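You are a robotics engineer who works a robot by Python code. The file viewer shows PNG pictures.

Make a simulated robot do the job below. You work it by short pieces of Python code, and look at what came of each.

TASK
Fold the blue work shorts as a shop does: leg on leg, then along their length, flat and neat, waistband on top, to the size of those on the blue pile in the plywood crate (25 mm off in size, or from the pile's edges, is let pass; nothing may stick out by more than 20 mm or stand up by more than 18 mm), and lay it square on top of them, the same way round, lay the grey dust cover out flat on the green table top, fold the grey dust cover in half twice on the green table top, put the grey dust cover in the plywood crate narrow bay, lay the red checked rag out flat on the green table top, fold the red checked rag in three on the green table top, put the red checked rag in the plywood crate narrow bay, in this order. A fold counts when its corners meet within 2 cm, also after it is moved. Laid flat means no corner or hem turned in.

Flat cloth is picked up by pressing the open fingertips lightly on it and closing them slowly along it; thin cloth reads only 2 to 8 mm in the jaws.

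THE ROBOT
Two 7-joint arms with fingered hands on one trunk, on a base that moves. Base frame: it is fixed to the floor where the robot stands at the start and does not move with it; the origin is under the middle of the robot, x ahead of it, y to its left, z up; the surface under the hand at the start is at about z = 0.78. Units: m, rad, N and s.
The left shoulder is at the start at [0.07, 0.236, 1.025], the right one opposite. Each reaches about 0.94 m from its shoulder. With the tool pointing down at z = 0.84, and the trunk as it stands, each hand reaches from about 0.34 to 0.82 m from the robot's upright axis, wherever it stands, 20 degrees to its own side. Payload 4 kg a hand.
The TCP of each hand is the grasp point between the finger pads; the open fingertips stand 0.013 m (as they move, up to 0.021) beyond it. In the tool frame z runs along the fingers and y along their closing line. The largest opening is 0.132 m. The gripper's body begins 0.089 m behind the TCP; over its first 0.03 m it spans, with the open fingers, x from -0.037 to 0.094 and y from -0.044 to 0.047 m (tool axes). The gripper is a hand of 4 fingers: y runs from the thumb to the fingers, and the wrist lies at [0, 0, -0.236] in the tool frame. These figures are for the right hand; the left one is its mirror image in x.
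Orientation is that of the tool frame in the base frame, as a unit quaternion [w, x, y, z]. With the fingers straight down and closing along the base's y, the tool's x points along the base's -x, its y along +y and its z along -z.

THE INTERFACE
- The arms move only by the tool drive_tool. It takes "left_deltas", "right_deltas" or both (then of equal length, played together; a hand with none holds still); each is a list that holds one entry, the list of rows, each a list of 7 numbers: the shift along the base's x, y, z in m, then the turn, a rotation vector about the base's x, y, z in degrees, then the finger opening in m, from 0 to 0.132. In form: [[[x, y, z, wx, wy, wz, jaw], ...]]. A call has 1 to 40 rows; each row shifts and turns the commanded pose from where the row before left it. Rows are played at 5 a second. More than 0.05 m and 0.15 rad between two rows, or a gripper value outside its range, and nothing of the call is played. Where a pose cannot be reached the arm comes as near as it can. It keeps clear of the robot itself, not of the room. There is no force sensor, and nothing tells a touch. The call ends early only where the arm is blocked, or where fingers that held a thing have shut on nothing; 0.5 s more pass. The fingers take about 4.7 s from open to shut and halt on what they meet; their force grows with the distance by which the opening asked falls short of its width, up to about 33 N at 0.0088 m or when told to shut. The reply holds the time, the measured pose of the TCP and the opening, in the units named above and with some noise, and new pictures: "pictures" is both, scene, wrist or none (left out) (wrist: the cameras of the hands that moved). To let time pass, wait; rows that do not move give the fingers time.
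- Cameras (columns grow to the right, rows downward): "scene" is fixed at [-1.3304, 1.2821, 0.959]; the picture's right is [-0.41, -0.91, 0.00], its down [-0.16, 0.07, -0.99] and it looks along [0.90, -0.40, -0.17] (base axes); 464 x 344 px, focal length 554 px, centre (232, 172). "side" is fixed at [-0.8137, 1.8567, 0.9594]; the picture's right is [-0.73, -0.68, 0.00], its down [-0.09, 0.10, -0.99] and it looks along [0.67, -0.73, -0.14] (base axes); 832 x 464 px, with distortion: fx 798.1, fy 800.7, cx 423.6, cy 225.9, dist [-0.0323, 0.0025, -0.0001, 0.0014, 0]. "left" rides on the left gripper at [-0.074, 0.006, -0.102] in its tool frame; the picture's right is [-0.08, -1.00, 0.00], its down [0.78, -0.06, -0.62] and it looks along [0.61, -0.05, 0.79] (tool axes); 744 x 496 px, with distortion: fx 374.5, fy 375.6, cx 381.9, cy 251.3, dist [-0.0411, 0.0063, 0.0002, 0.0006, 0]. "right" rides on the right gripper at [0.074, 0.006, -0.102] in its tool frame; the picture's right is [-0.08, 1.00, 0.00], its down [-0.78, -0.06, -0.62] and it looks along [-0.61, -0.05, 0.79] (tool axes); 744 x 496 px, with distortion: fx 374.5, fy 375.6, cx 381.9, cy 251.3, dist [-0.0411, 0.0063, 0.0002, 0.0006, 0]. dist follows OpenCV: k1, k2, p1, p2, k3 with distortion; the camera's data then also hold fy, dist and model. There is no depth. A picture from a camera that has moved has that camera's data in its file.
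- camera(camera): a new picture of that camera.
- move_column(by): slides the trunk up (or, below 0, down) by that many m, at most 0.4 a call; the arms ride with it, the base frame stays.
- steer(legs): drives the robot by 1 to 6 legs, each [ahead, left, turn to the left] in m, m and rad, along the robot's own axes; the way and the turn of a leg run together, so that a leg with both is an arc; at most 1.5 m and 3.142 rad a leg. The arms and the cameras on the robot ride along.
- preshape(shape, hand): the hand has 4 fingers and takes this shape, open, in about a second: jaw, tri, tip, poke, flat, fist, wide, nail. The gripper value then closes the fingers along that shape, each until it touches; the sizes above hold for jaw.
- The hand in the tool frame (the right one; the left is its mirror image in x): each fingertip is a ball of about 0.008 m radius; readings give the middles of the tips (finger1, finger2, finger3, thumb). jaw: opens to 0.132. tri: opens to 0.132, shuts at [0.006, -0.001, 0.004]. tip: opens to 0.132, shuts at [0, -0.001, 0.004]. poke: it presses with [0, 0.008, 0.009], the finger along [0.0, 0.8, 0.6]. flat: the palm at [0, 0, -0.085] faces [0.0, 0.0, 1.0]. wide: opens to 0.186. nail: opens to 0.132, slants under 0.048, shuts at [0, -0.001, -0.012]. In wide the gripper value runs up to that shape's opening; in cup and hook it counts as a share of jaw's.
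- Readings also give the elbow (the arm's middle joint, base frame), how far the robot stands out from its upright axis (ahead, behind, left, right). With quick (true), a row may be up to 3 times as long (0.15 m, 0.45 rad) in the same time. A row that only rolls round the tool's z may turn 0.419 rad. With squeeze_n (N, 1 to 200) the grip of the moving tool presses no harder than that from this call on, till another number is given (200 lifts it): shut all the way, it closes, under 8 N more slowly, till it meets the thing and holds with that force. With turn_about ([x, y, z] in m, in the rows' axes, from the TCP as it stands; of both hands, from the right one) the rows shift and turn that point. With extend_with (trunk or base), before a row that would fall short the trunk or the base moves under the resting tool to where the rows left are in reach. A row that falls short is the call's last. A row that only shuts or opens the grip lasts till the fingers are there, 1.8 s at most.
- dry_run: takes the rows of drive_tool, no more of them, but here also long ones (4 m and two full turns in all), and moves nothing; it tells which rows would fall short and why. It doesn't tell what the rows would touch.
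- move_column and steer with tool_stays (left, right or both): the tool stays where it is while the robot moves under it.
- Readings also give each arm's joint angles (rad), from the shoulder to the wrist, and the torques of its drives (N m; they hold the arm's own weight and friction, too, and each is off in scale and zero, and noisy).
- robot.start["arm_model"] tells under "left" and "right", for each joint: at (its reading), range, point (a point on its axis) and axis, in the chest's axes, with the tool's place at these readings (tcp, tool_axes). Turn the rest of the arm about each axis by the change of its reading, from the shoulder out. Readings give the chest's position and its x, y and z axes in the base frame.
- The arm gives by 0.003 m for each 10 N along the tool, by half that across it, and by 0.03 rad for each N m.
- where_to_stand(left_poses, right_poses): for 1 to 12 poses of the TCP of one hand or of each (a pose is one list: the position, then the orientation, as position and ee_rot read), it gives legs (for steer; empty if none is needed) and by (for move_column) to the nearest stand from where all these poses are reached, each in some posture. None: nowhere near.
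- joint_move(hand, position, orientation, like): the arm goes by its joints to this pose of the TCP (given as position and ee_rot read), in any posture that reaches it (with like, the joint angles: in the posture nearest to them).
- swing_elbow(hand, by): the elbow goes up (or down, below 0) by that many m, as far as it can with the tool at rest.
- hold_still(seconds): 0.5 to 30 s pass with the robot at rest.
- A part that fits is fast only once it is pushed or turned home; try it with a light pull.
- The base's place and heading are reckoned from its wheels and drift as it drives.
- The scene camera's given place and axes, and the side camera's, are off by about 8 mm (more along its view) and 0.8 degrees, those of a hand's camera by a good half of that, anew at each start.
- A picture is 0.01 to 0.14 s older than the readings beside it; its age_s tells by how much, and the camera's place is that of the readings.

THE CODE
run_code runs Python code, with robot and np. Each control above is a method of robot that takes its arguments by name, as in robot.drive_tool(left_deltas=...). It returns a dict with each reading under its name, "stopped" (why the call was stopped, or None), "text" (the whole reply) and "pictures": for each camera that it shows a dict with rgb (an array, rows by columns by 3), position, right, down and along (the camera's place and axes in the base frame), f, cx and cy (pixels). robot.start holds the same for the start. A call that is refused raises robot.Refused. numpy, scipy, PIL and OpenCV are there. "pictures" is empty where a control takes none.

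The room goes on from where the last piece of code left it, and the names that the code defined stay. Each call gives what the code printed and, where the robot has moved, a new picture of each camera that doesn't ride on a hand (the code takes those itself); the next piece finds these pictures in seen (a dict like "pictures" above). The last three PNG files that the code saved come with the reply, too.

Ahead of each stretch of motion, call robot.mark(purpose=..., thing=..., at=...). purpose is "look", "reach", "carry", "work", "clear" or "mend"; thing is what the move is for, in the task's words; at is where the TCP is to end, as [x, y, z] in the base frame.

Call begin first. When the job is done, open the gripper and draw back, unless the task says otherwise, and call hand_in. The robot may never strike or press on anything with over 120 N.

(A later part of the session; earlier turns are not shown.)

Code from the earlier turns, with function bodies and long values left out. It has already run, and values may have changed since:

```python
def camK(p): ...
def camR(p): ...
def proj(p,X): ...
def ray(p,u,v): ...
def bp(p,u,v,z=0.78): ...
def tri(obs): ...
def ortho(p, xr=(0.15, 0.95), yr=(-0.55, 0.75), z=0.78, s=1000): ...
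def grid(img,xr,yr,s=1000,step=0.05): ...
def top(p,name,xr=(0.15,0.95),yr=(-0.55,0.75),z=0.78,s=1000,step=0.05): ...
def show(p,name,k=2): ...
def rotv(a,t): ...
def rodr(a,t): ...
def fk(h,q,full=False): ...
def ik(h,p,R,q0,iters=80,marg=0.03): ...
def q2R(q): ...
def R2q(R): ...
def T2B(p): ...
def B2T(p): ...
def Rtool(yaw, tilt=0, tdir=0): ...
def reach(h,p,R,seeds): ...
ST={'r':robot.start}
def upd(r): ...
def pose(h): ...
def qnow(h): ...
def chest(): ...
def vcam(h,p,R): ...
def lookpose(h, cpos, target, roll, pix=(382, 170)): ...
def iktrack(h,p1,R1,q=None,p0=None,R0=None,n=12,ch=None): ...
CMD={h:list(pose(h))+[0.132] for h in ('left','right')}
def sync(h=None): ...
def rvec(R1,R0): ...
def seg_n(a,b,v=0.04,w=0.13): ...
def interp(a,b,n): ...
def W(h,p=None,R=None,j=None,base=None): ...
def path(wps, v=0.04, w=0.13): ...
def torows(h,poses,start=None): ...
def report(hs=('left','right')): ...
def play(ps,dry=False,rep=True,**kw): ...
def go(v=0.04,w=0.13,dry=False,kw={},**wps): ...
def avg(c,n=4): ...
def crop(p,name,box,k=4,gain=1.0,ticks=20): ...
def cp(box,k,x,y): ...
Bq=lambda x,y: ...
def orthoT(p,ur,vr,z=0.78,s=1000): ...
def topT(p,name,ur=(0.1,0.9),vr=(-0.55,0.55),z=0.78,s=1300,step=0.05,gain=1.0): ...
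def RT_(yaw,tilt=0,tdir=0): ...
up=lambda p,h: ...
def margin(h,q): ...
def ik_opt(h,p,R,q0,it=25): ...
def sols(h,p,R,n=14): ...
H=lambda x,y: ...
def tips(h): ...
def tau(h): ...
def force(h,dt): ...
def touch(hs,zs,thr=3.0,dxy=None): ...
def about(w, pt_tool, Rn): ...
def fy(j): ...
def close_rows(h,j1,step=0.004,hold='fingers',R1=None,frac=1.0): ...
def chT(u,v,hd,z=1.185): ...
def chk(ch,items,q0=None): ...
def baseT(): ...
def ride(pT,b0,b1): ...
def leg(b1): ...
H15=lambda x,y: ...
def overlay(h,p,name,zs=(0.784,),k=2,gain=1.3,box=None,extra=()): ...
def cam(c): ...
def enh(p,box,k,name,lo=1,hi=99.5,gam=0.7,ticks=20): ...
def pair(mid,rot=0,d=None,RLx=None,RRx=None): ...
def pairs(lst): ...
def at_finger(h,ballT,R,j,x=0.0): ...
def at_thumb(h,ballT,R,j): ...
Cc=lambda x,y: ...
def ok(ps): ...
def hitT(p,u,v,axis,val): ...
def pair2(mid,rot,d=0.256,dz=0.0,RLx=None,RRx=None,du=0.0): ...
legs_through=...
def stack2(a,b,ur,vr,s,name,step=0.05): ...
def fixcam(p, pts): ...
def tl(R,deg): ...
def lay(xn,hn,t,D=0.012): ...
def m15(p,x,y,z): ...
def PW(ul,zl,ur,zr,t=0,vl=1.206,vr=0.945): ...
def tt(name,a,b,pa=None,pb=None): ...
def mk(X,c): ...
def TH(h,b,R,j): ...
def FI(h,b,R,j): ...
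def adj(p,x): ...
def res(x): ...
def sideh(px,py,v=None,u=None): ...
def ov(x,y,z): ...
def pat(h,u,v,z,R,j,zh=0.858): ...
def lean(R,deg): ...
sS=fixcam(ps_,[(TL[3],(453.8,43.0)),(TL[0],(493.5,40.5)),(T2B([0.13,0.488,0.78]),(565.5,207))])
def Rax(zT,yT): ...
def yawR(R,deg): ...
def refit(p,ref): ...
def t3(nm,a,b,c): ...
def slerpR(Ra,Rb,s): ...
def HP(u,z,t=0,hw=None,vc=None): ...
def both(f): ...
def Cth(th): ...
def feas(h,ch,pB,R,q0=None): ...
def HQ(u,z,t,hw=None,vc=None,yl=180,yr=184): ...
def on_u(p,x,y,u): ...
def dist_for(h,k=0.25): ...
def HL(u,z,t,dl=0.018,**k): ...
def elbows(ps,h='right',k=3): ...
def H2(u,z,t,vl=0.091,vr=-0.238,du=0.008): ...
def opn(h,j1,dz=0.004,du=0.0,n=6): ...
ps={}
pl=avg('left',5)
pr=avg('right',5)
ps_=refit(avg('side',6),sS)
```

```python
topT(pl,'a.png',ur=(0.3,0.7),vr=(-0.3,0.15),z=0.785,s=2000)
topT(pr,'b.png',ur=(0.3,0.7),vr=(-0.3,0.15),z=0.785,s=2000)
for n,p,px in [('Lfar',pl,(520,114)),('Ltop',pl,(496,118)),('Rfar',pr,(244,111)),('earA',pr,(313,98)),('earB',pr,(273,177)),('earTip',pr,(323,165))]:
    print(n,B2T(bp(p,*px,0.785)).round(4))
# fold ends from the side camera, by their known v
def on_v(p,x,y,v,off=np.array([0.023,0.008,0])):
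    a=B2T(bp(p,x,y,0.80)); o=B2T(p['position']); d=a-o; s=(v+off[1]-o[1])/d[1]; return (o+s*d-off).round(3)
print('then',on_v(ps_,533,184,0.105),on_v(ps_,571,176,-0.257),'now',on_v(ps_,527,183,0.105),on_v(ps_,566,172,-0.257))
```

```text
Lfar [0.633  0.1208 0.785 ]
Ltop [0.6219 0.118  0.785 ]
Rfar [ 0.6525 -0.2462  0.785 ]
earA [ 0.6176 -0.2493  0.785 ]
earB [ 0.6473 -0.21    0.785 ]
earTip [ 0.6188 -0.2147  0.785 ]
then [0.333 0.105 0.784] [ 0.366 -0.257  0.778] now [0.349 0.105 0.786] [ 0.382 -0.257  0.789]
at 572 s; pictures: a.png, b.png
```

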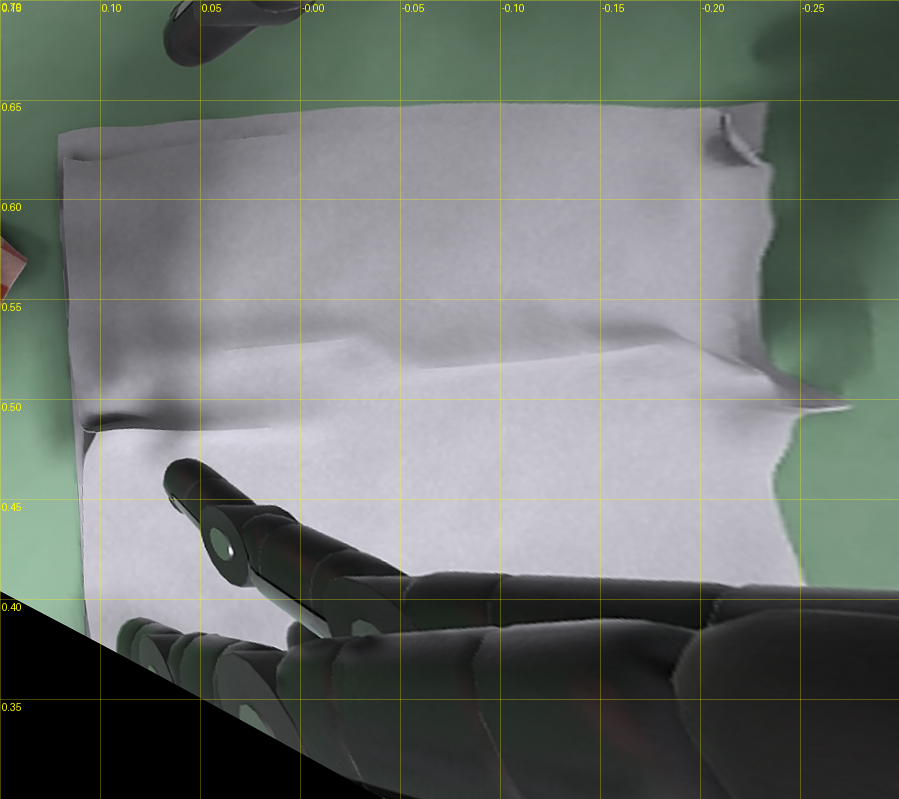

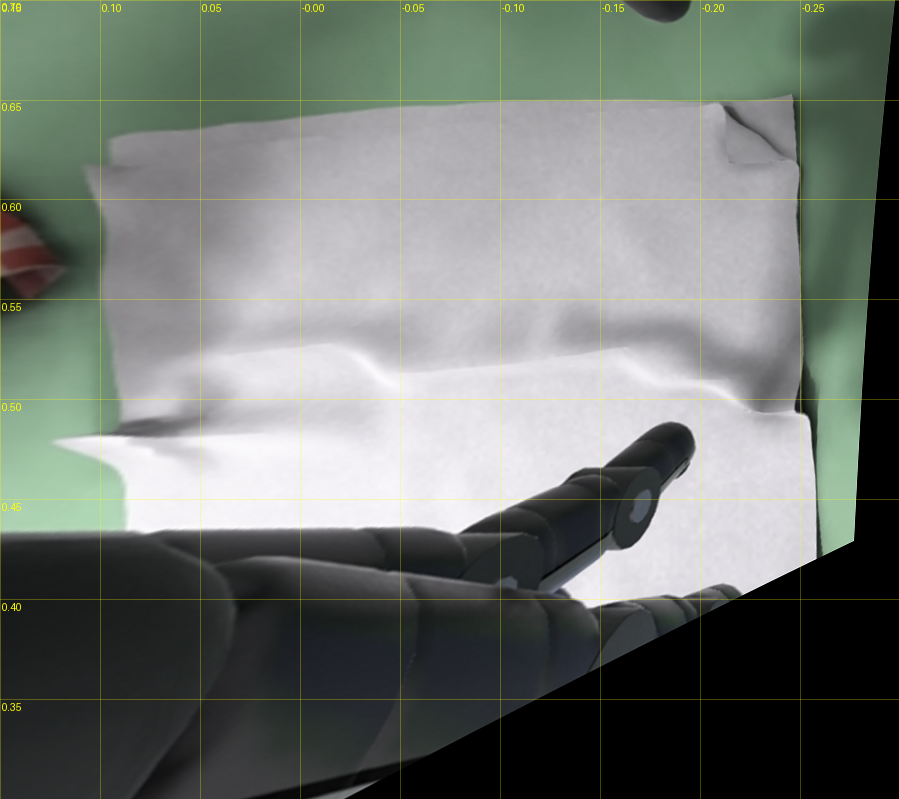

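```python
Rt=RT_(180,9,180)
def stroke(h,a,b,R,j,zp=0.7895,zh=0.83):
    return [TH(h,list(a)+[zh],R,j),TH(h,list(a)+[zp+0.004],R,j),TH(h,list(a)+[zp],R,j),TH(h,list(b)+[zp],R,j+0.003),TH(h,list(b)+[zp+0.008],R,j+0.006),TH(h,[b[0]+0.03,b[1],zh+0.02],R,j+0.006)]
wl=stroke('left',(0.398,0.088),(0.376,0.087),Rt,0.07,zp=0.7890)
wr=stroke('right',(0.432,-0.232),(0.402,-0.233),Rt,0.07,zp=0.7905)
robot.mark(purpose='mend',thing='grey dust cover',at=list(wl[3][0]))
ps=path({'left':wl,'right':wr},v=[0.025,0.014,0.004,0.006,0.006,0.02]); el=elbows(ps); print(el,len(ps['left']))
if el.min()>-0.445 and ok(ps): play(ps)
pl=avg('left',5); pr=avg('right',5); show(pl,'l.png',1); show(pr,'r.png',1)
ps_=refit(avg('side',6),sS); crop(ps_,'a.png',(420,130,620,205),5,1.1,ticks=20)
```

```text
[-0.348 -0.375 -0.398 -0.395 -0.399 -0.406 -0.41  -0.403 -0.401] 25
every row is in reach
left fingertips at the last pose, as now bent (base frame): [[0.234, 0.159, 0.889], [0.269, 0.142, 0.867], [0.242, 0.114, 0.889], [0.403, 0.169, 0.847]]
right fingertips at the last pose, as now bent (base frame): [[0.331, -0.194, 0.889], [0.357, -0.165, 0.867], [0.321, -0.149, 0.889], [0.49, -0.139, 0.846]]
left pos [0.3357 0.1552 0.8616] T [0.3596 0.0864 0.8616] err [ 0.6 -0.5  0.6] roterr [ 0.1 -0.  -0.2] jaw 0.0754 q [ 1.68  0.05 -1.9   1.78 -1.2   0.19  0.15] elbowT [0.39 0.36 1.27]
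right pos [ 0.4231 -0.1518  0.861 ] T [ 0.3852 -0.2318  0.861 ] err [-0.2  1.2  0. ] roterr [0.2 0.1 0. ] jaw 0.0756 q [ 1.81  1.1  -2.1   1.97 -1.34  0.09 -0.75] elbowT [ 0.22 -0.4   1.27]
t 577.2 base [-0.048, 0.1232, 0.198] chest [-0.0446, 0.1245, 1.2397]
at 577 s; pictures: scene, side, l.png, r.png, a.png
```

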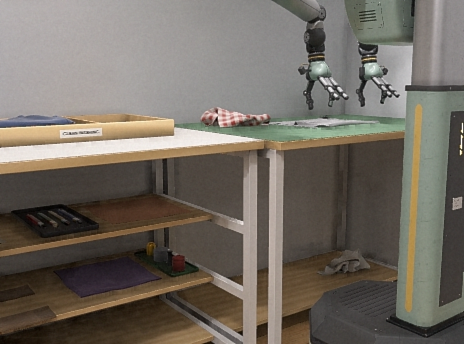

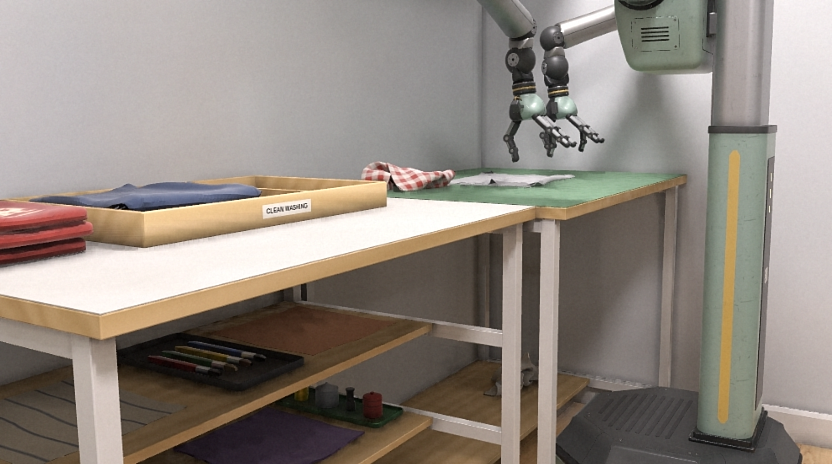

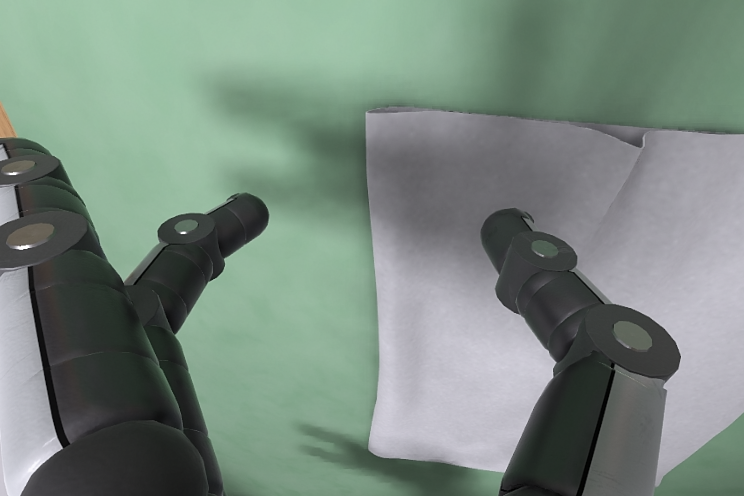

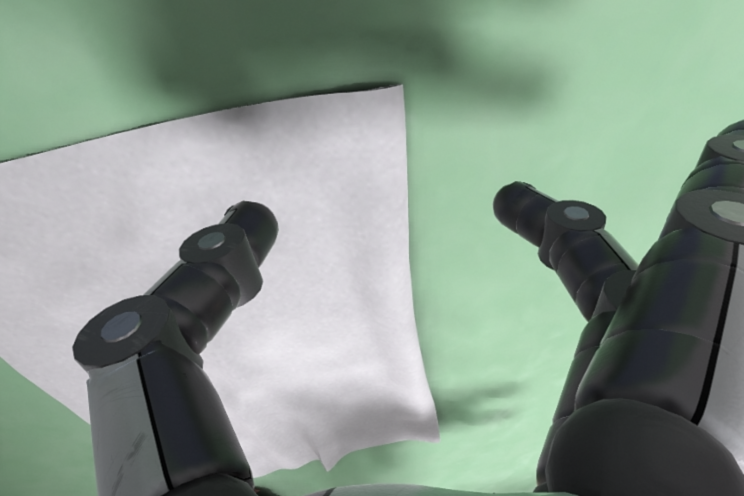

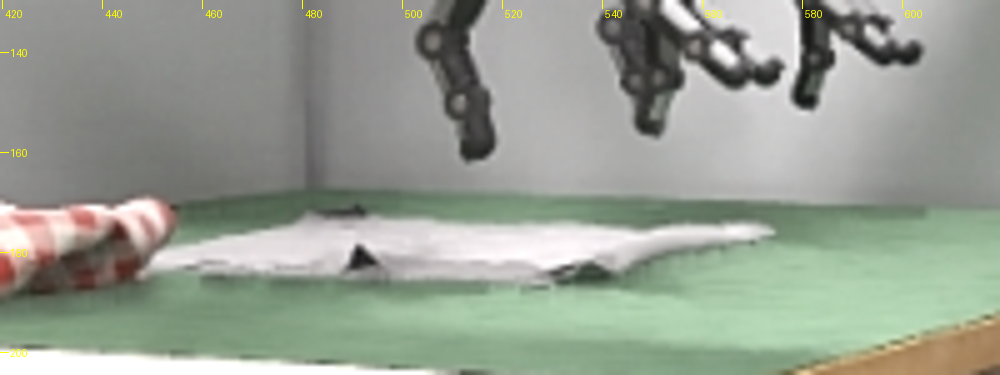

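```python
FoL=B2T(bp(pl,365,113,0.787)); FoR=B2T(bp(pr,404,85,0.787)); print(FoL.round(4),FoR.round(4),'ridge',B2T(bp(pl,642,147,0.795)).round(3))
Rb=RT_(180,0.5,0); Re=RT_(140,0.5,320)
wl=[TH('left',[0.60,0.105,0.845],RT_(180,4,180),0.07)]
wr=[TH('right',[0.622,-0.217,0.845],Re,0.05)]
robot.mark(purpose='mend',thing='grey dust cover',at=list(wr[0][0]))
ps=path({'left':wl,'right':wr},v=0.03); el=elbows(ps); print(el)
if el.min()>-0.445 and ok(ps): play(ps)
pl=avg('left',5); pr=avg('right',5); show(pl,'l.png',1); show(pr,'r.png',1)
```

```text
[0.3403 0.1019 0.787 ] [ 0.3607 -0.256   0.787 ] ridge [0.462 0.106 0.795]
[-0.367 -0.325 -0.289]
every row is in reach
left fingertips at the last pose, as now bent (base frame): [[0.422, 0.215, 0.869], [0.479, 0.203, 0.85], [0.432, 0.17, 0.869], [0.57, 0.221, 0.844]]
right fingertips at the last pose, as now bent (base frame): [[0.522, -0.044, 0.857], [0.582, -0.051, 0.843], [0.544, -0.004, 0.858], [0.663, -0.095, 0.844]]
left pos [0.5245 0.2113 0.8521] T [0.5557 0.1044 0.8521] err [ 0.5 -0.5  0.5] roterr [ 0.1 -0.1 -0.2] jaw 0.0693 q [ 1.69 -0.09 -2.09  1.08 -1.17  0.41 -0.36] elbowT [0.39 0.31 1.26]
right pos [ 0.6216 -0.0731  0.8485] T [ 0.5952 -0.1935  0.8485] err [-0.1  1.   0.3] roterr [-0.  0.  0.] jaw 0.0508 q [ 1.67  0.66 -2.01  1.27 -1.23  0.17 -0.25] elbowT [ 0.34 -0.29  1.25]
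t 579.4 base [-0.048, 0.1232, 0.198] chest [-0.0437, 0.1247, 1.2369]
at 579 s; pictures: scene, side, l.png, r.png
```

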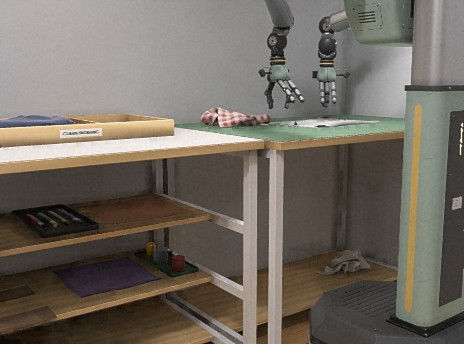

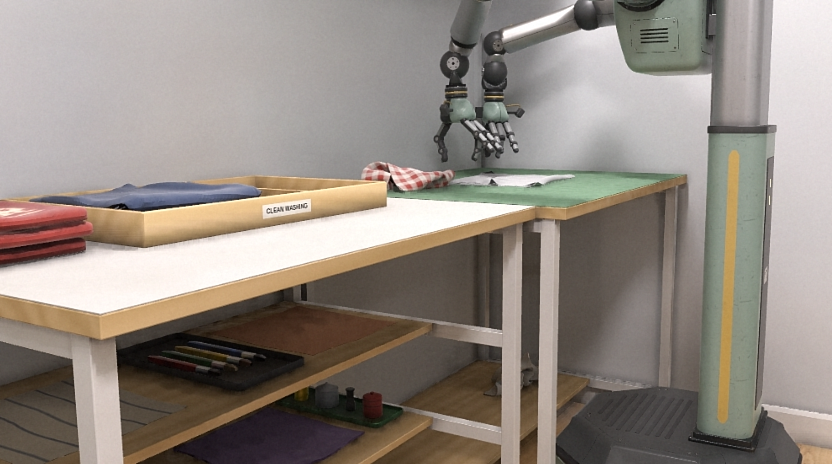

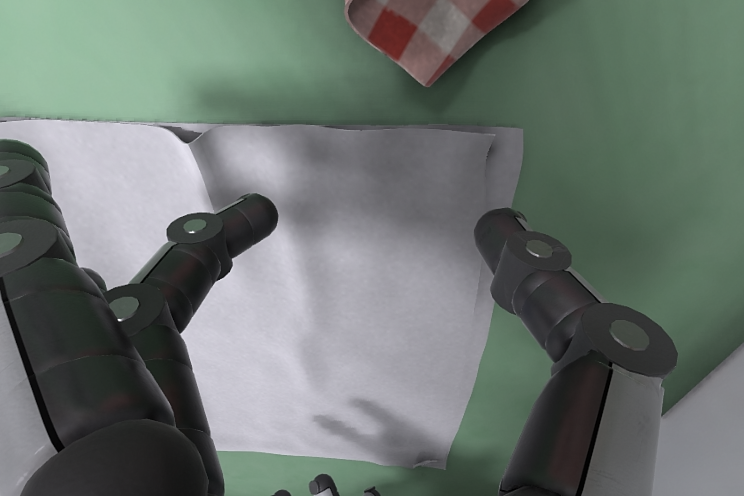

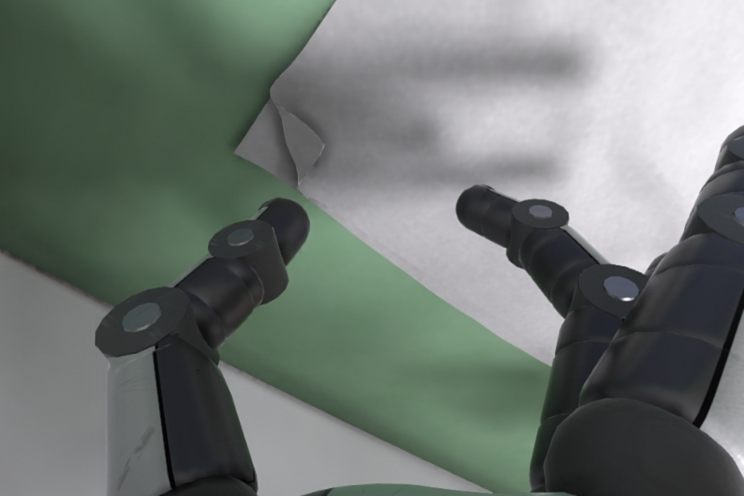

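```python
pl=avg('left',8); pr=avg('right',8)
enh(pl,(390,435,470,485),12,'l.png',lo=1,hi=99.7,gam=1.0,ticks=10); enh(pr,(220,70,360,210),7,'r.png',lo=1,hi=99.7,gam=1.0)
ps_=refit(avg('side',10),sS); enh(ps_,(465,162,515,184),18,'a.png',lo=1,hi=99.9,gam=1.5,ticks=10)
for z in (0.785,0.79,0.795): print(z,B2T(bp(pr,325,147,z)).round(4))
print(B2T(bp(pr,271,90,0.785)).round(4),B2T(bp(pr,300,187,0.785)).round(4),B2T(bp(pr,234,153,0.784)).round(4),B2T(bp(pl,493,134,0.786)).round(4),B2T(bp(pl,523,128,0.782)).round(4))
```

```text
0.785 [ 0.614  -0.2134  0.785 ]
0.79 [ 0.612  -0.2143  0.79  ]
0.795 [ 0.6099 -0.2152  0.795 ]
[ 0.6109 -0.2467  0.785 ] [ 0.6392 -0.2086  0.785 ] [ 0.648  -0.2423  0.784 ] [0.6019 0.1196 0.786 ] [0.6156 0.1224 0.782 ]
at 579 s; pictures: l.png, r.png, a.png
```

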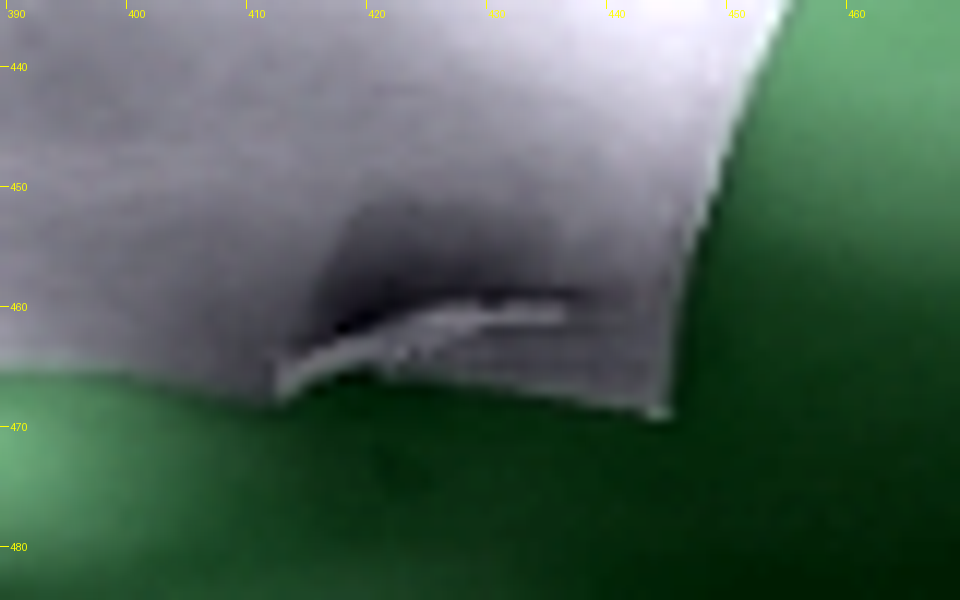

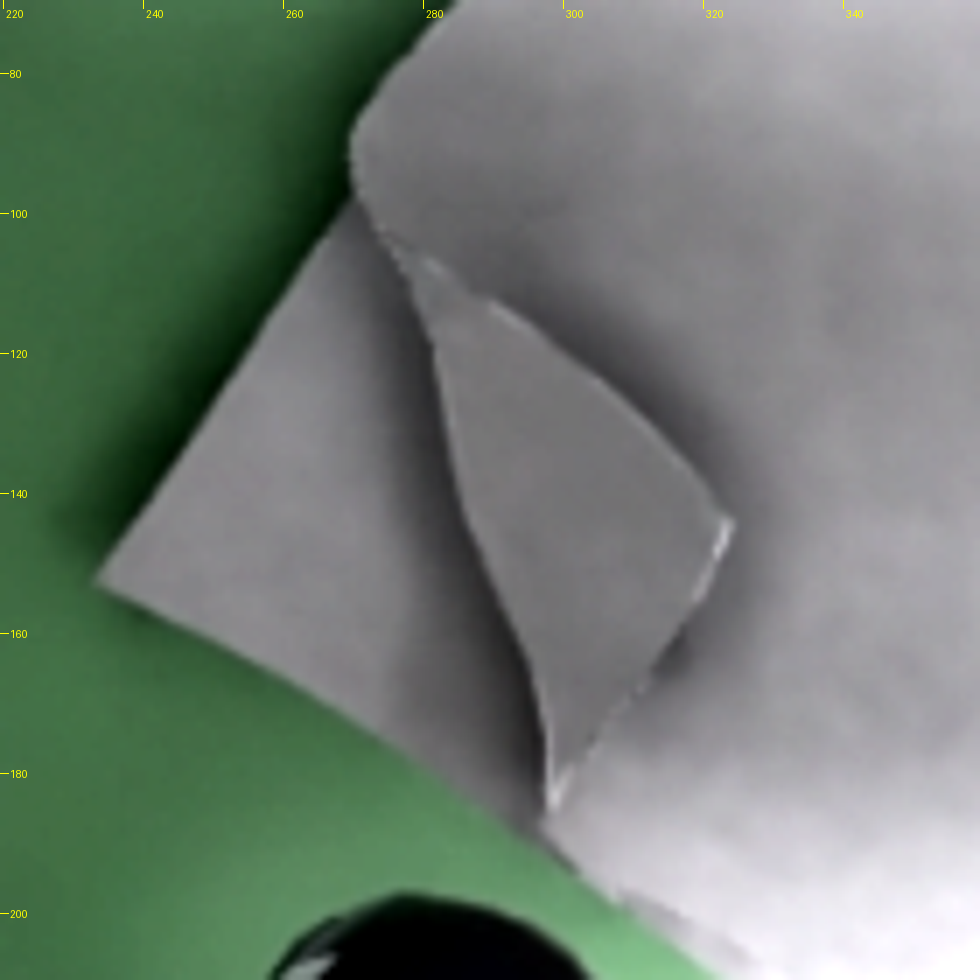

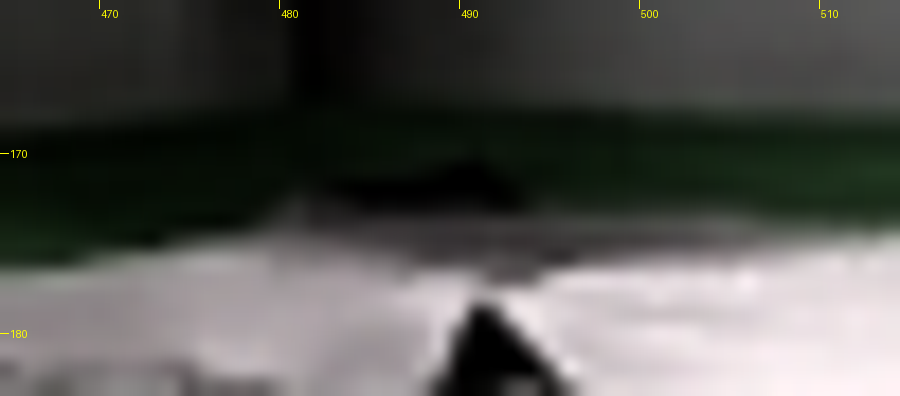

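```python
Rt4=RT_(180,7,180); Re2=RT_(140,2,320)
wl=[TH('left',[0.587,0.106,0.81],Rt4,0.07),TH('left',[0.587,0.106,0.795],Rt4,0.07),TH('left',[0.587,0.106,0.7903],Rt4,0.071),TH('left',[0.601,0.108,0.7903],Rt4,0.074),TH('left',[0.601,0.108,0.80],Rt4,0.077),TH('left',[0.59,0.10,0.85],Rt4,0.08)]
wr=[FI('right',[0.592,-0.199,0.81],Re2,0.051),FI('right',[0.594,-0.200,0.7915],Re2,0.052),FI('right',[0.618,-0.220,0.7910],Re2,0.053),FI('right',[0.652,-0.247,0.7910],Re2,0.055),FI('right',[0.655,-0.25,0.80],Re2,0.058),FI('right',[0.61,-0.215,0.85],Re2,0.06)]
robot.mark(purpose='work',thing='grey dust cover',at=list(wr[3][0]))
ps=path({'left':wl,'right':wr},v=[0.02,0.008,0.008,0.008,0.006,0.025]); el=elbows(ps); print(el,len(ps['left']))
if el.min()>-0.445 and ok(ps): play(ps)
pl=avg('left',5); pr=avg('right',5); show(pl,'l.png',1); show(pr,'r.png',1)
ps_=refit(avg('side',6),sS); crop(ps_,'a.png',(420,130,620,205),5,1.1,ticks=20)
```

```text
[-0.28  -0.274 -0.257 -0.232 -0.196 -0.186 -0.253 -0.267] 22
every row is in reach
left fingertips at the last pose, as now bent (base frame): [[0.409, 0.207, 0.883], [0.47, 0.195, 0.859], [0.417, 0.162, 0.884], [0.554, 0.212, 0.85]]
right fingertips at the last pose, as now bent (base frame): [[0.573, -0.079, 0.864], [0.645, -0.092, 0.85], [0.597, -0.04, 0.861], [0.704, -0.125, 0.853]]
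left pos [0.5109 0.2031 0.8594] T [0.5408 0.0991 0.8594] err [ 0.2 -0.9 -0.2] roterr [-0.1  0.2 -0.2] jaw 0.0792 q [ 1.69 -0.1  -2.08  1.07 -1.21  0.46 -0.38] elbowT [0.39 0.3  1.26]
right pos [ 0.6737 -0.1078  0.8559] T [ 0.6395 -0.2377  0.8559] err [ 0.7  1.4 -0.4] roterr [0.1 0.2 0. ] jaw 0.0592 q [ 1.67  0.57 -2.11  0.98 -1.19  0.3  -0.41] elbowT [ 0.35 -0.27  1.25]
t 585.0 base [-0.048, 0.1232, 0.198] chest [-0.0433, 0.125, 1.2386]
at 585 s; pictures: scene, side, l.png, r.png, a.png
```

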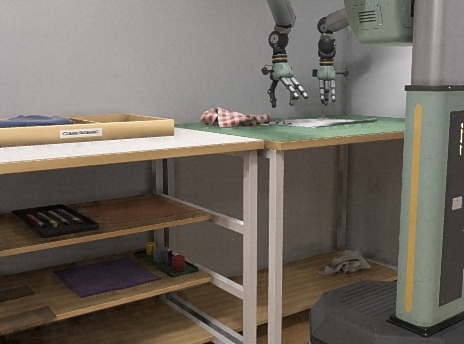

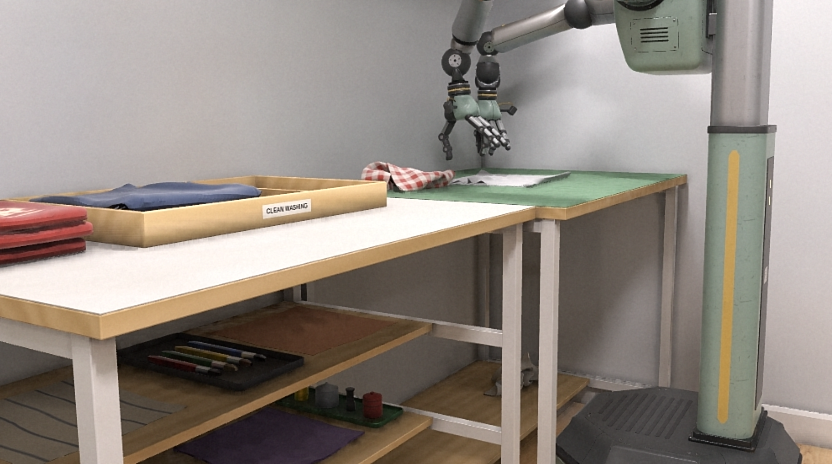

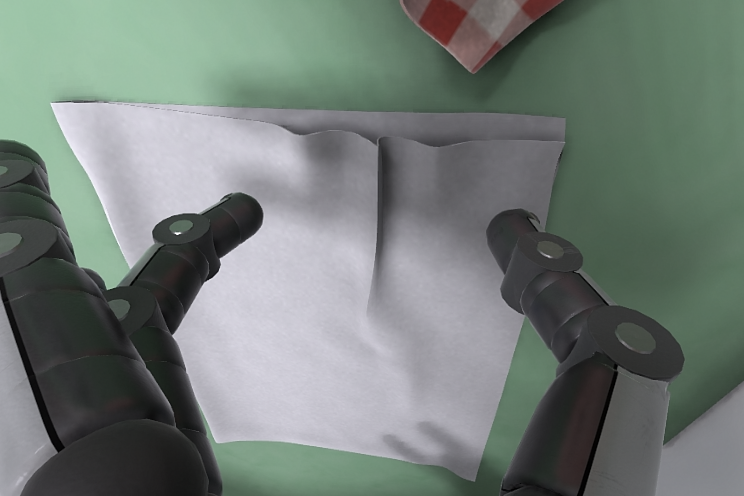

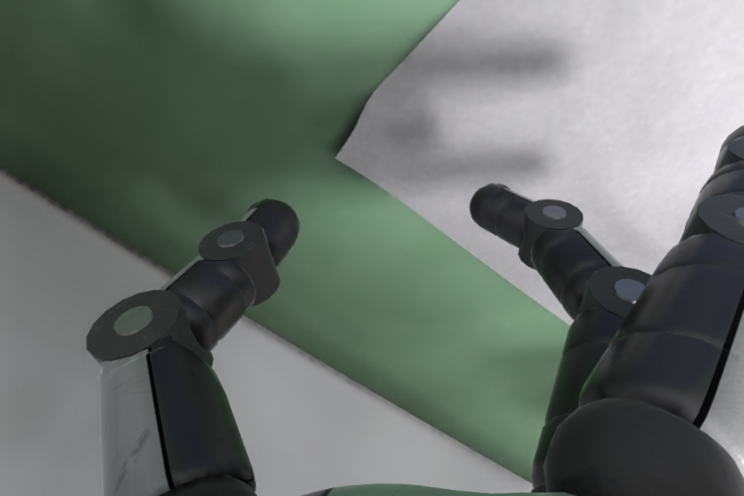

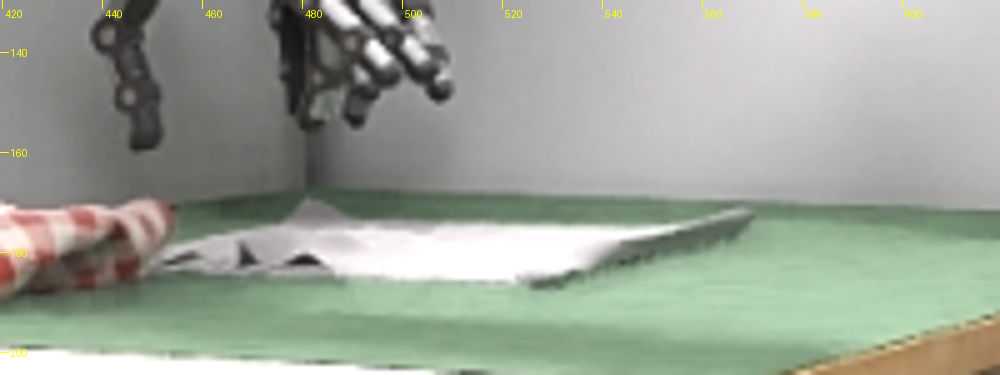

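```python
pl=avg('left',8); pr=avg('right',8)
for z in (0.785,0.79,0.80): print(z,B2T(bp(pr,335,157,z)).round(4))
tt('TR',(476,480),(335,157),pl,pr)
print('TL',B2T(bp(pl,565,141,0.786)).round(4),'BL',B2T(bp(pl,566,118,0.782)).round(4),'foldL',B2T(bp(pl,51,102,0.785)).round(4),'foldR',B2T(bp(pl,217,442,0.785)).round(4))
topT(pl,'a.png',ur=(0.3,0.7),vr=(-0.32,0.15),z=0.785,s=2000)
topT(pr,'b.png',ur=(0.5,0.72),vr=(-0.32,-0.1),z=0.785,s=4000,step=0.02)
```

```text
0.785 [ 0.6633 -0.2505  0.785 ]
0.79 [ 0.6611 -0.2515  0.79  ]
0.8 [ 0.6568 -0.2535  0.8   ]
TR [ 0.661 -0.251  0.787] [array([1.1, 0.6]), array([ 1.4, -2. ])]
TL [0.617  0.1132 0.786 ] BL [0.6152 0.1223 0.782 ] foldL [0.3557 0.1035 0.785 ] foldR [ 0.3692 -0.2721  0.785 ]
at 585 s; pictures: a.png, b.png
```

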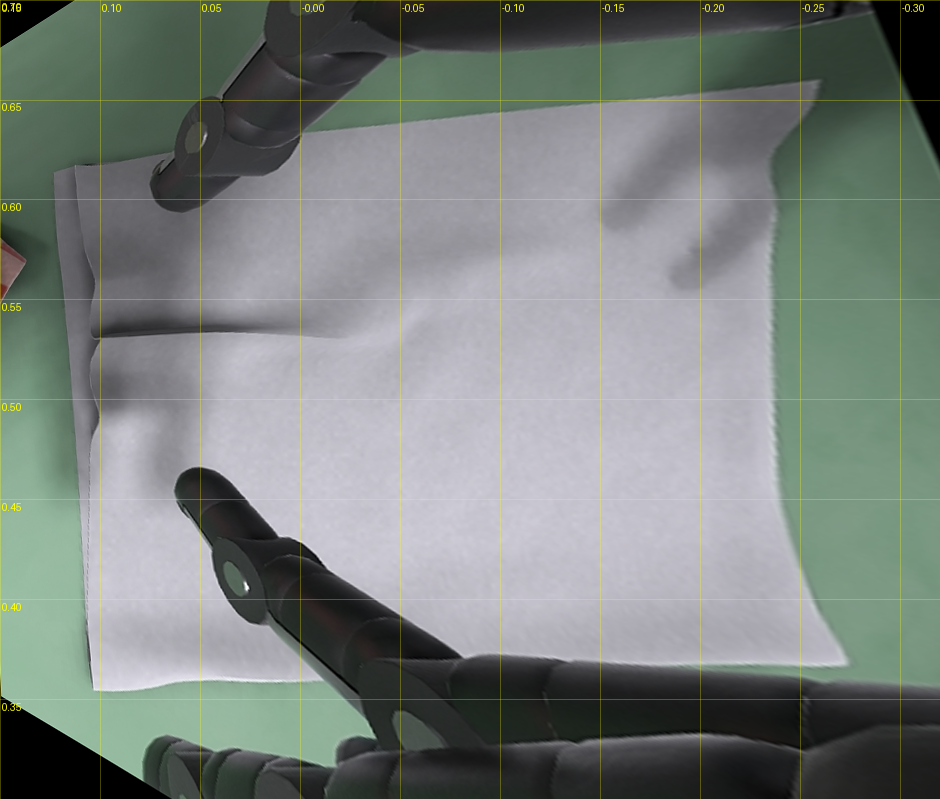

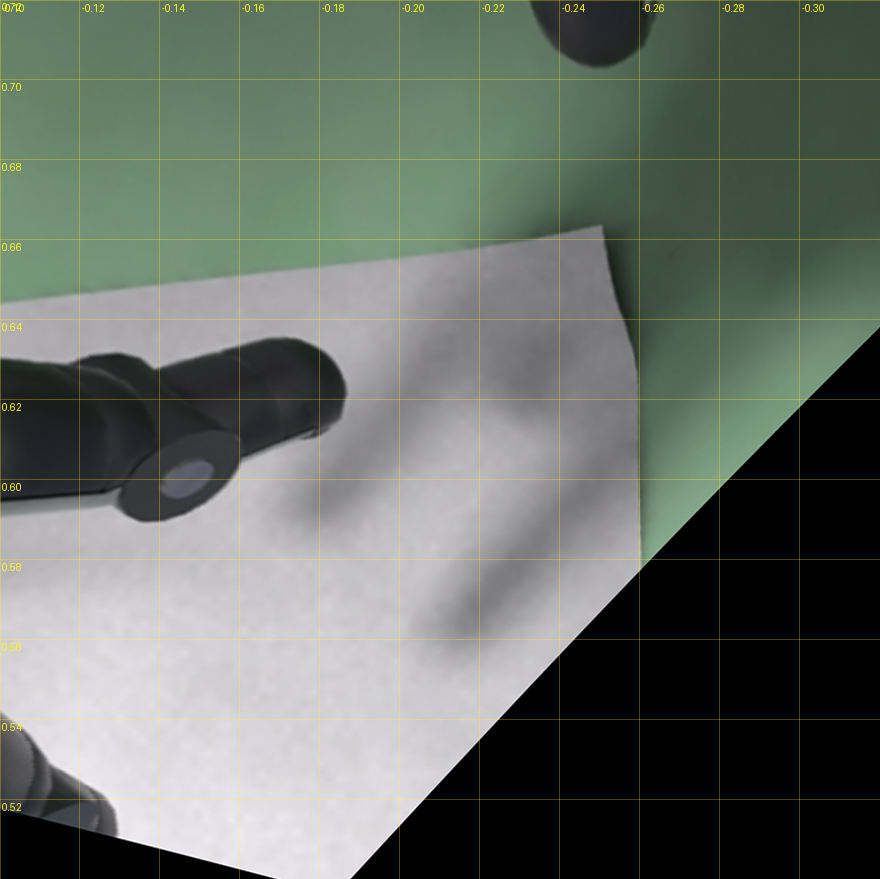

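```python
wl=stroke('left',(0.404,0.074),(0.379,0.080),Rt,0.078,zp=0.7906)
wl[-1]=TH('left',[0.43,0.08,0.86],Rt,0.085)
robot.mark(purpose='mend',thing='grey dust cover',at=list(wl[3][0]))
ps=path({'left':wl},v=[0.03,0.014,0.004,0.005,0.006,0.022])
if ok(ps): play(ps)
pl=avg('left',5); pr=avg('right',5); show(pl,'l.png',1); show(pr,'r.png',1)
ps_=refit(avg('side',6),sS); crop(ps_,'a.png',(420,130,620,205),5,1.1,ticks=20)
```

```text
every row is in reach
left fingertips at the last pose, as now bent (base frame): [[0.255, 0.156, 0.899], [0.31, 0.143, 0.874], [0.263, 0.111, 0.899], [0.404, 0.162, 0.86]]
left pos [0.3565 0.1526 0.8707] T [0.3795 0.0798 0.8707] err [ 0.8 -0.1 -1. ] roterr [-0.1 -0.1 -0.2] jaw 0.0844 q [ 1.69  0.04 -1.88  1.71 -1.23  0.23  0.09] elbowT [0.39 0.35 1.27]
t 590.6 base [-0.048, 0.1232, 0.198] chest [-0.0438, 0.1249, 1.2378]
at 591 s; pictures: scene, side, l.png, r.png, a.png
```

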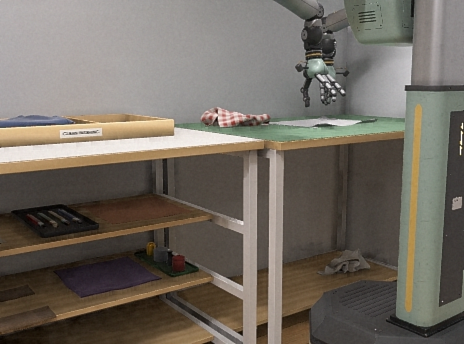

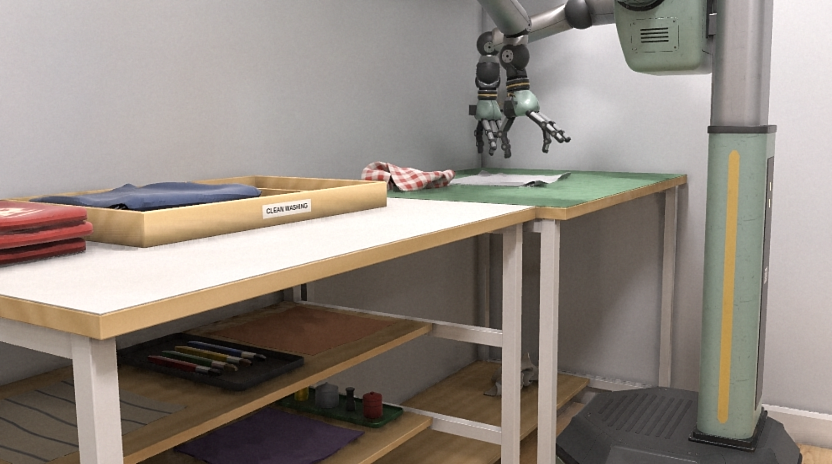

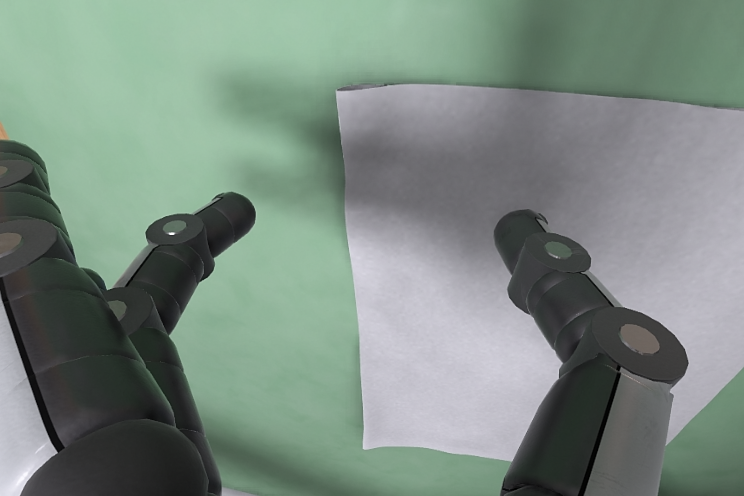

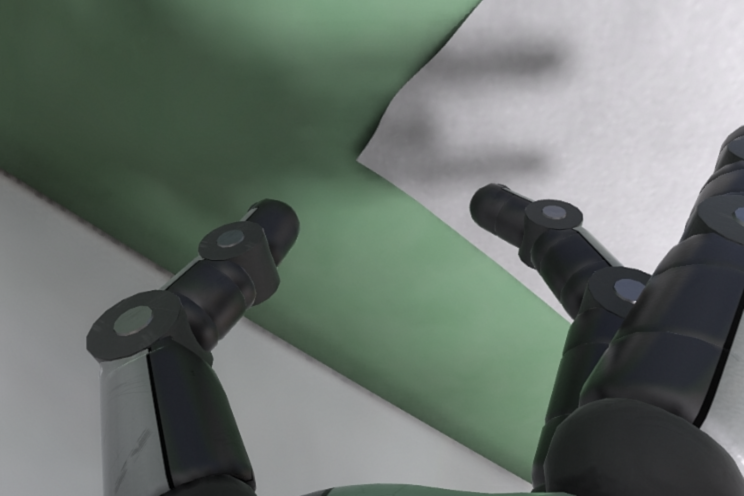

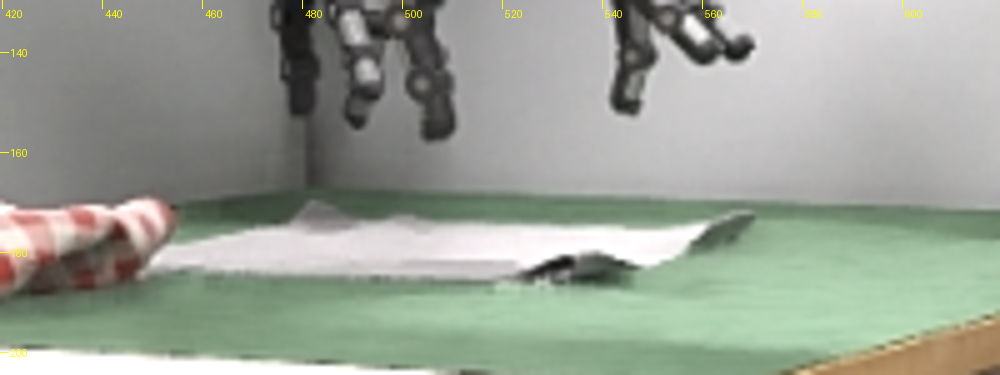

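```python
print('TR',B2T(bp(pr,357,160,0.795)).round(4),'foldL',B2T(bp(pl,336,91,0.79)).round(4),'foldR',B2T(bp(pl,364,449,0.795)).round(4))
def scan(base,cz,items):
    ch=chT(*base,cz); c,Rc=ch; s=''
    for h,seq in items.items():
        q=None; o=[]
        for pT,R in seq:
            q,e,m=feas(h,ch,T2B(pT),R,q); el=B2T(Rc@fk(h,q,True)[2][3]+c)
            o.append(f"{e:.3f}/{m:.2f}"+(f"/{el[1]:.2f}" if h=='right' else ''))
        s+=f"\n    {h[0]} {o}"
    print(base,cz,s)
far=lambda R0,R1,R2:[([0.56,-0.25,0.797],R0),([0.635,-0.24,0.797],R0),([0.62,-0.06,0.94],R1),([0.60,0.11,0.80],R2)]
near=lambda R0,R1,R2:[([0.37,-0.25,0.797],R0),([0.36,-0.06,0.94],R1),([0.35,0.10,0.80],R2)]
R270=RT_(270); R180=RT_(180)
print('A')
for b in [(0.0,-0.03,0),(-0.03,-0.06,10)]:
  for cz in (1.235,1.15):
    scan(b,cz,{'right':far(R270,R270,R270),'left':near(RT_(95),RT_(95),RT_(95))})
    scan(b,cz,{'left':near(lean(R180,10),lean(R180,-5),lean(R180,-22))})
print('B')
for b in [(0.03,0.15,-30),(0.0,0.10,-25),(0.05,0.2,-40)]:
  for cz in (1.235,1.12):
    scan(b,cz,{'left':far(R270,R270,R270),'right':near(lean(R180,20),lean(R180,-15),lean(R180,-50))})
```

```text
TR [ 0.6516 -0.2445  0.795 ] foldL [0.3446 0.1019 0.79  ] foldR [ 0.3743 -0.2489  0.795 ]
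A
(0.0, -0.03, 0) 1.235 
    r ['0.000/0.39/-0.42', '0.000/0.39/-0.36', '0.000/0.34/-0.24', '0.028/0.03/-0.12']
    l ['0.014/0.03', '0.000/0.43', '0.000/0.30']
(0.0, -0.03, 0) 1.235 
    l ['0.054/0.03', '0.000/0.38', '0.000/0.27']
(0.0, -0.03, 0) 1.15 
    r ['0.000/0.34/-0.43', '0.000/0.34/-0.37', '0.000/0.32/-0.23', '0.020/0.03/-0.12']
    l ['0.013/0.03', '0.000/0.41', '0.000/0.16']
(0.0, -0.03, 0) 1.15 
    l ['0.052/0.03', '0.000/0.36', '0.000/0.12']
(-0.03, -0.06, 10) 1.235 
    r ['0.000/0.37/-0.44', '0.000/0.38/-0.38', '0.000/0.32/-0.25', '0.010/0.03/-0.09']
    l ['0.038/0.03', '0.000/0.36', '0.000/0.40']
(-0.03, -0.06, 10) 1.235 
    l ['0.077/0.03', '0.000/0.44', '0.000/0.48']
(-0.03, -0.06, 10) 1.15 
    r ['0.000/0.31/-0.44', '0.000/0.32/-0.39', '0.000/0.29/-0.25', '0.001/0.03/-0.09']
    l ['0.038/0.03', '0.000/0.40', '0.000/0.37']
(-0.03, -0.06, 10) 1.15 
    l ['0.076/0.03', '0.000/0.48', '0.000/0.35']
B
(0.03, 0.15, -30) 1.235 
    l ['0.025/0.03', '0.044/0.03', '0.000/0.33', '0.000/0.37']
    r ['0.000/0.48/-0.41', '0.000/0.31/-0.18', '0.172/0.03/-0.11']
(0.03, 0.15, -30) 1.12 
    l ['0.014/0.03', '0.032/0.03', '0.000/0.30', '0.000/0.30']
    r ['0.000/0.40/-0.41', '0.000/0.38/-0.18', '0.158/0.03/-0.10']
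(0.0, 0.1, -25) 1.235 
    l ['0.022/0.03', '0.045/0.03', '0.000/0.32', '0.000/0.37']
    r ['0.000/0.50/-0.45', '0.000/0.25/-0.19', '0.185/0.03/-0.14']
(0.0, 0.1, -25) 1.12 
    l ['0.011/0.03', '0.033/0.03', '0.000/0.28', '0.000/0.29']
    r ['0.000/0.42/-0.45', '0.000/0.32/-0.19', '0.174/0.03/-0.12']
(0.05, 0.2, -40) 1.235 
    l ['0.014/0.03', '0.037/0.03', '0.096/0.03', '0.147/0.03']
    r ['0.000/0.46/-0.33', '0.000/0.29/-0.16', '0.171/0.03/-0.11']
(0.05, 0.2, -40) 1.12 
    l ['0.003/0.03', '0.023/0.03', '0.000/0.27', '0.000/0.26']
    r ['0.000/0.41/-0.34', '0.000/0.36/-0.14', '0.157/0.03/-0.09']
at 591 s; pictures: none, as the robot has not moved
```

```python
R183=RT_(183)
far=[([0.60,-0.065,0.797],R183),([0.60,-0.125,0.99],R183),([0.59,0.09,0.80],R183)]
near=[([0.385,-0.075,0.797],R183),([0.385,-0.135,0.99],R183),([0.375,0.08,0.80],R183)]
for b in [(-0.05,-0.02,0),(-0.07,-0.03,0),(-0.05,0.0,0),(-0.05,-0.01,-8)]:
    scan(b,1.235,{'right':far,'left':near})
print('swap')
for b in [(-0.04,0.0,0),(-0.04,0.03,0)]:
    scan(b,1.235,{'left':far,'right':near})
```

```text
(-0.05, -0.02, 0) 1.235 
    r ['0.000/0.31/-0.20', '0.000/0.29/-0.27', '0.031/0.03/-0.11']
    l ['0.000/0.37', '0.000/0.25', '0.000/0.40']
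(-0.07, -0.03, 0) 1.235 
    r ['0.000/0.13/-0.17', '0.000/0.26/-0.25', '0.045/0.03/-0.12']
    l ['0.000/0.38', '0.000/0.26', '0.000/0.40']
(-0.05, 0.0, 0) 1.235 
    r ['0.000/0.35/-0.20', '0.000/0.29/-0.26', '0.021/0.03/-0.09']
    l ['0.000/0.32', '0.000/0.19', '0.000/0.41']
(-0.05, -0.01, -8) 1.235 
    r ['0.003/0.03/-0.16', '0.000/0.23/-0.23', '0.062/0.03/-0.15']
    l ['0.000/0.39', '0.000/0.38', '0.000/0.38']
swap
(-0.04, 0.0, 0) 1.235 
    l ['0.007/0.03', '0.026/0.03', '0.000/0.36']
    r ['0.000/0.39/-0.32', '0.000/0.34/-0.39', '0.000/0.29/-0.17']
(-0.04, 0.03, 0) 1.235 
    l ['0.022/0.03', '0.041/0.03', '0.000/0.36']
    r ['0.000/0.38/-0.32', '0.000/0.32/-0.38', '0.000/0.37/-0.17']
at 591 s; pictures: none, as the robot has not moved
```

```python
far=[([0.60,-0.065,0.797],R183),([0.60,-0.135,0.99],R183),([0.59,0.075,0.80],R183)]
near=[([0.385,-0.075,0.797],R183),([0.385,-0.145,0.99],R183),([0.375,0.065,0.80],R183)]
for b in [(-0.02,0.0,0),(-0.02,0.015,0),(0.0,0.0,0),(-0.02,0.0,4)]:
  for cz in (1.235,1.17):
    scan(b,cz,{'right':far,'left':near})
```

```text
(-0.02, 0.0, 0) 1.235 
    r ['0.000/0.36/-0.23', '0.000/0.31/-0.30', '0.000/0.03/-0.09']
    l ['0.000/0.32', '0.000/0.17', '0.000/0.41']
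(-0.02, 0.0, 0) 1.17 
    r ['0.000/0.34/-0.24', '0.000/0.28/-0.28', '0.000/0.09/-0.11']
    l ['0.000/0.32', '0.000/0.19', '0.000/0.41']
(-0.02, 0.015, 0) 1.235 
    r ['0.000/0.36/-0.23', '0.000/0.30/-0.29', '0.000/0.10/-0.09']
    l ['0.000/0.28', '0.000/0.13', '0.000/0.41']
(-0.02, 0.015, 0) 1.17 
    r ['0.000/0.35/-0.24', '0.000/0.27/-0.28', '0.000/0.15/-0.11']
    l ['0.000/0.28', '0.000/0.15', '0.000/0.43']
(0.0, 0.0, 0) 1.235 
    r ['0.000/0.36/-0.25', '0.000/0.32/-0.31', '0.000/0.12/-0.11']
    l ['0.000/0.31', '0.000/0.18', '0.000/0.41']
(0.0, 0.0, 0) 1.17 
    r ['0.000/0.36/-0.26', '0.000/0.30/-0.30', '0.000/0.15/-0.13']
    l ['0.000/0.32', '0.000/0.20', '0.000/0.35']
(-0.02, 0.0, 4) 1.235 
    r ['0.000/0.36/-0.25', '0.000/0.29/-0.31', '0.000/0.19/-0.11']
    l ['0.000/0.24', '0.000/0.10', '0.000/0.41']
(-0.02, 0.0, 4) 1.17 
    r ['0.000/0.35/-0.25', '0.000/0.27/-0.30', '0.000/0.23/-0.12']
    l ['0.000/0.25', '0.000/0.12', '0.000/0.43']
at 591 s; pictures: none, as the robot has not moved
```

```python
Rf=RT_(184,0,0)
wl=[(T2B([0.385,0.047,0.86]),Rf,0.05)]; wr=[(T2B([0.61,0.057,0.87]),Rf,0.05)]
robot.mark(purpose='reach',thing='grey dust cover',at=list(T2B([0.61,-0.065,0.80])))
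ps=path({'left':wl,'right':wr},v=0.035)
if ok(ps): play(ps)
pr=avg('right',5); show(pr,'r0.png',1); prA=pr
topT(pr,'b.png',ur=(0.5,0.70),vr=(-0.03,0.17),z=0.784,s=4000,step=0.02)
r=upd(robot.steer(legs=legs_through([(-0.015,0.01,0.0)]))); print(r['stopped']); sync(); report(); print(baseT())
pl=avg('left',5); pr=avg('right',5); show(pl,'l.png',1); show(pr,'r.png',1)
```

```text
every row is in reach
left fingertips at the last pose, as now bent (base frame): [[0.265, 0.117, 0.872], [0.321, 0.108, 0.855], [0.276, 0.072, 0.872], [0.42, 0.135, 0.855]]
right fingertips at the last pose, as now bent (base frame): [[0.495, 0.127, 0.881], [0.551, 0.166, 0.864], [0.482, 0.172, 0.881], [0.625, 0.187, 0.865]]
left pos [0.369  0.1216 0.8593] T [0.3857 0.0469 0.8593] err [ 0.7  0.1 -0.7] roterr [-0.4  0.2 -0.1] jaw 0.0504 q [ 1.68 -0.06 -1.89  1.7  -1.23  0.07  0.26] elbowT [0.39 0.32 1.27]
right pos [0.5868 0.1767 0.8695] T [0.61   0.0583 0.8695] err [-0.2  1.3 -0.5] roterr [ 0.1 -0.1 -0. ] jaw 0.05 q [ 1.7   0.12 -2.06  1.11 -1.19  0.32 -0.62] elbowT [ 0.39 -0.12  1.27]
t 593.6 base [-0.048, 0.1232, 0.198] chest [-0.0438, 0.1259, 1.2379]
None
left pos [0.3964 0.0045 0.8588] T [ 0.3896 -0.0733  0.8588] err [0. 0. 0.] roterr [0. 0. 0.] jaw 0.0504 q [ 1.68 -0.06 -1.89  1.7  -1.23  0.06  0.26] elbowT [0.39 0.2  1.27]
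right pos [0.6144 0.0591 0.8697] T [ 0.6141 -0.0624  0.8697] err [0. 0. 0.] roterr [0. 0. 0.] jaw 0.05 q [ 1.7   0.12 -2.06  1.11 -1.19  0.32 -0.62] elbowT [ 0.4  -0.24  1.27]
t 595.5 base [-0.0216, 0.0114, 0.195] chest [-0.0169, 0.01, 1.238]
(np.float64(-0.01461292628701258), np.float64(0.013117636423164679), np.float64(-0.19569366853770553))
at 595 s; pictures: scene, side, b.png, l.png, r.png
```

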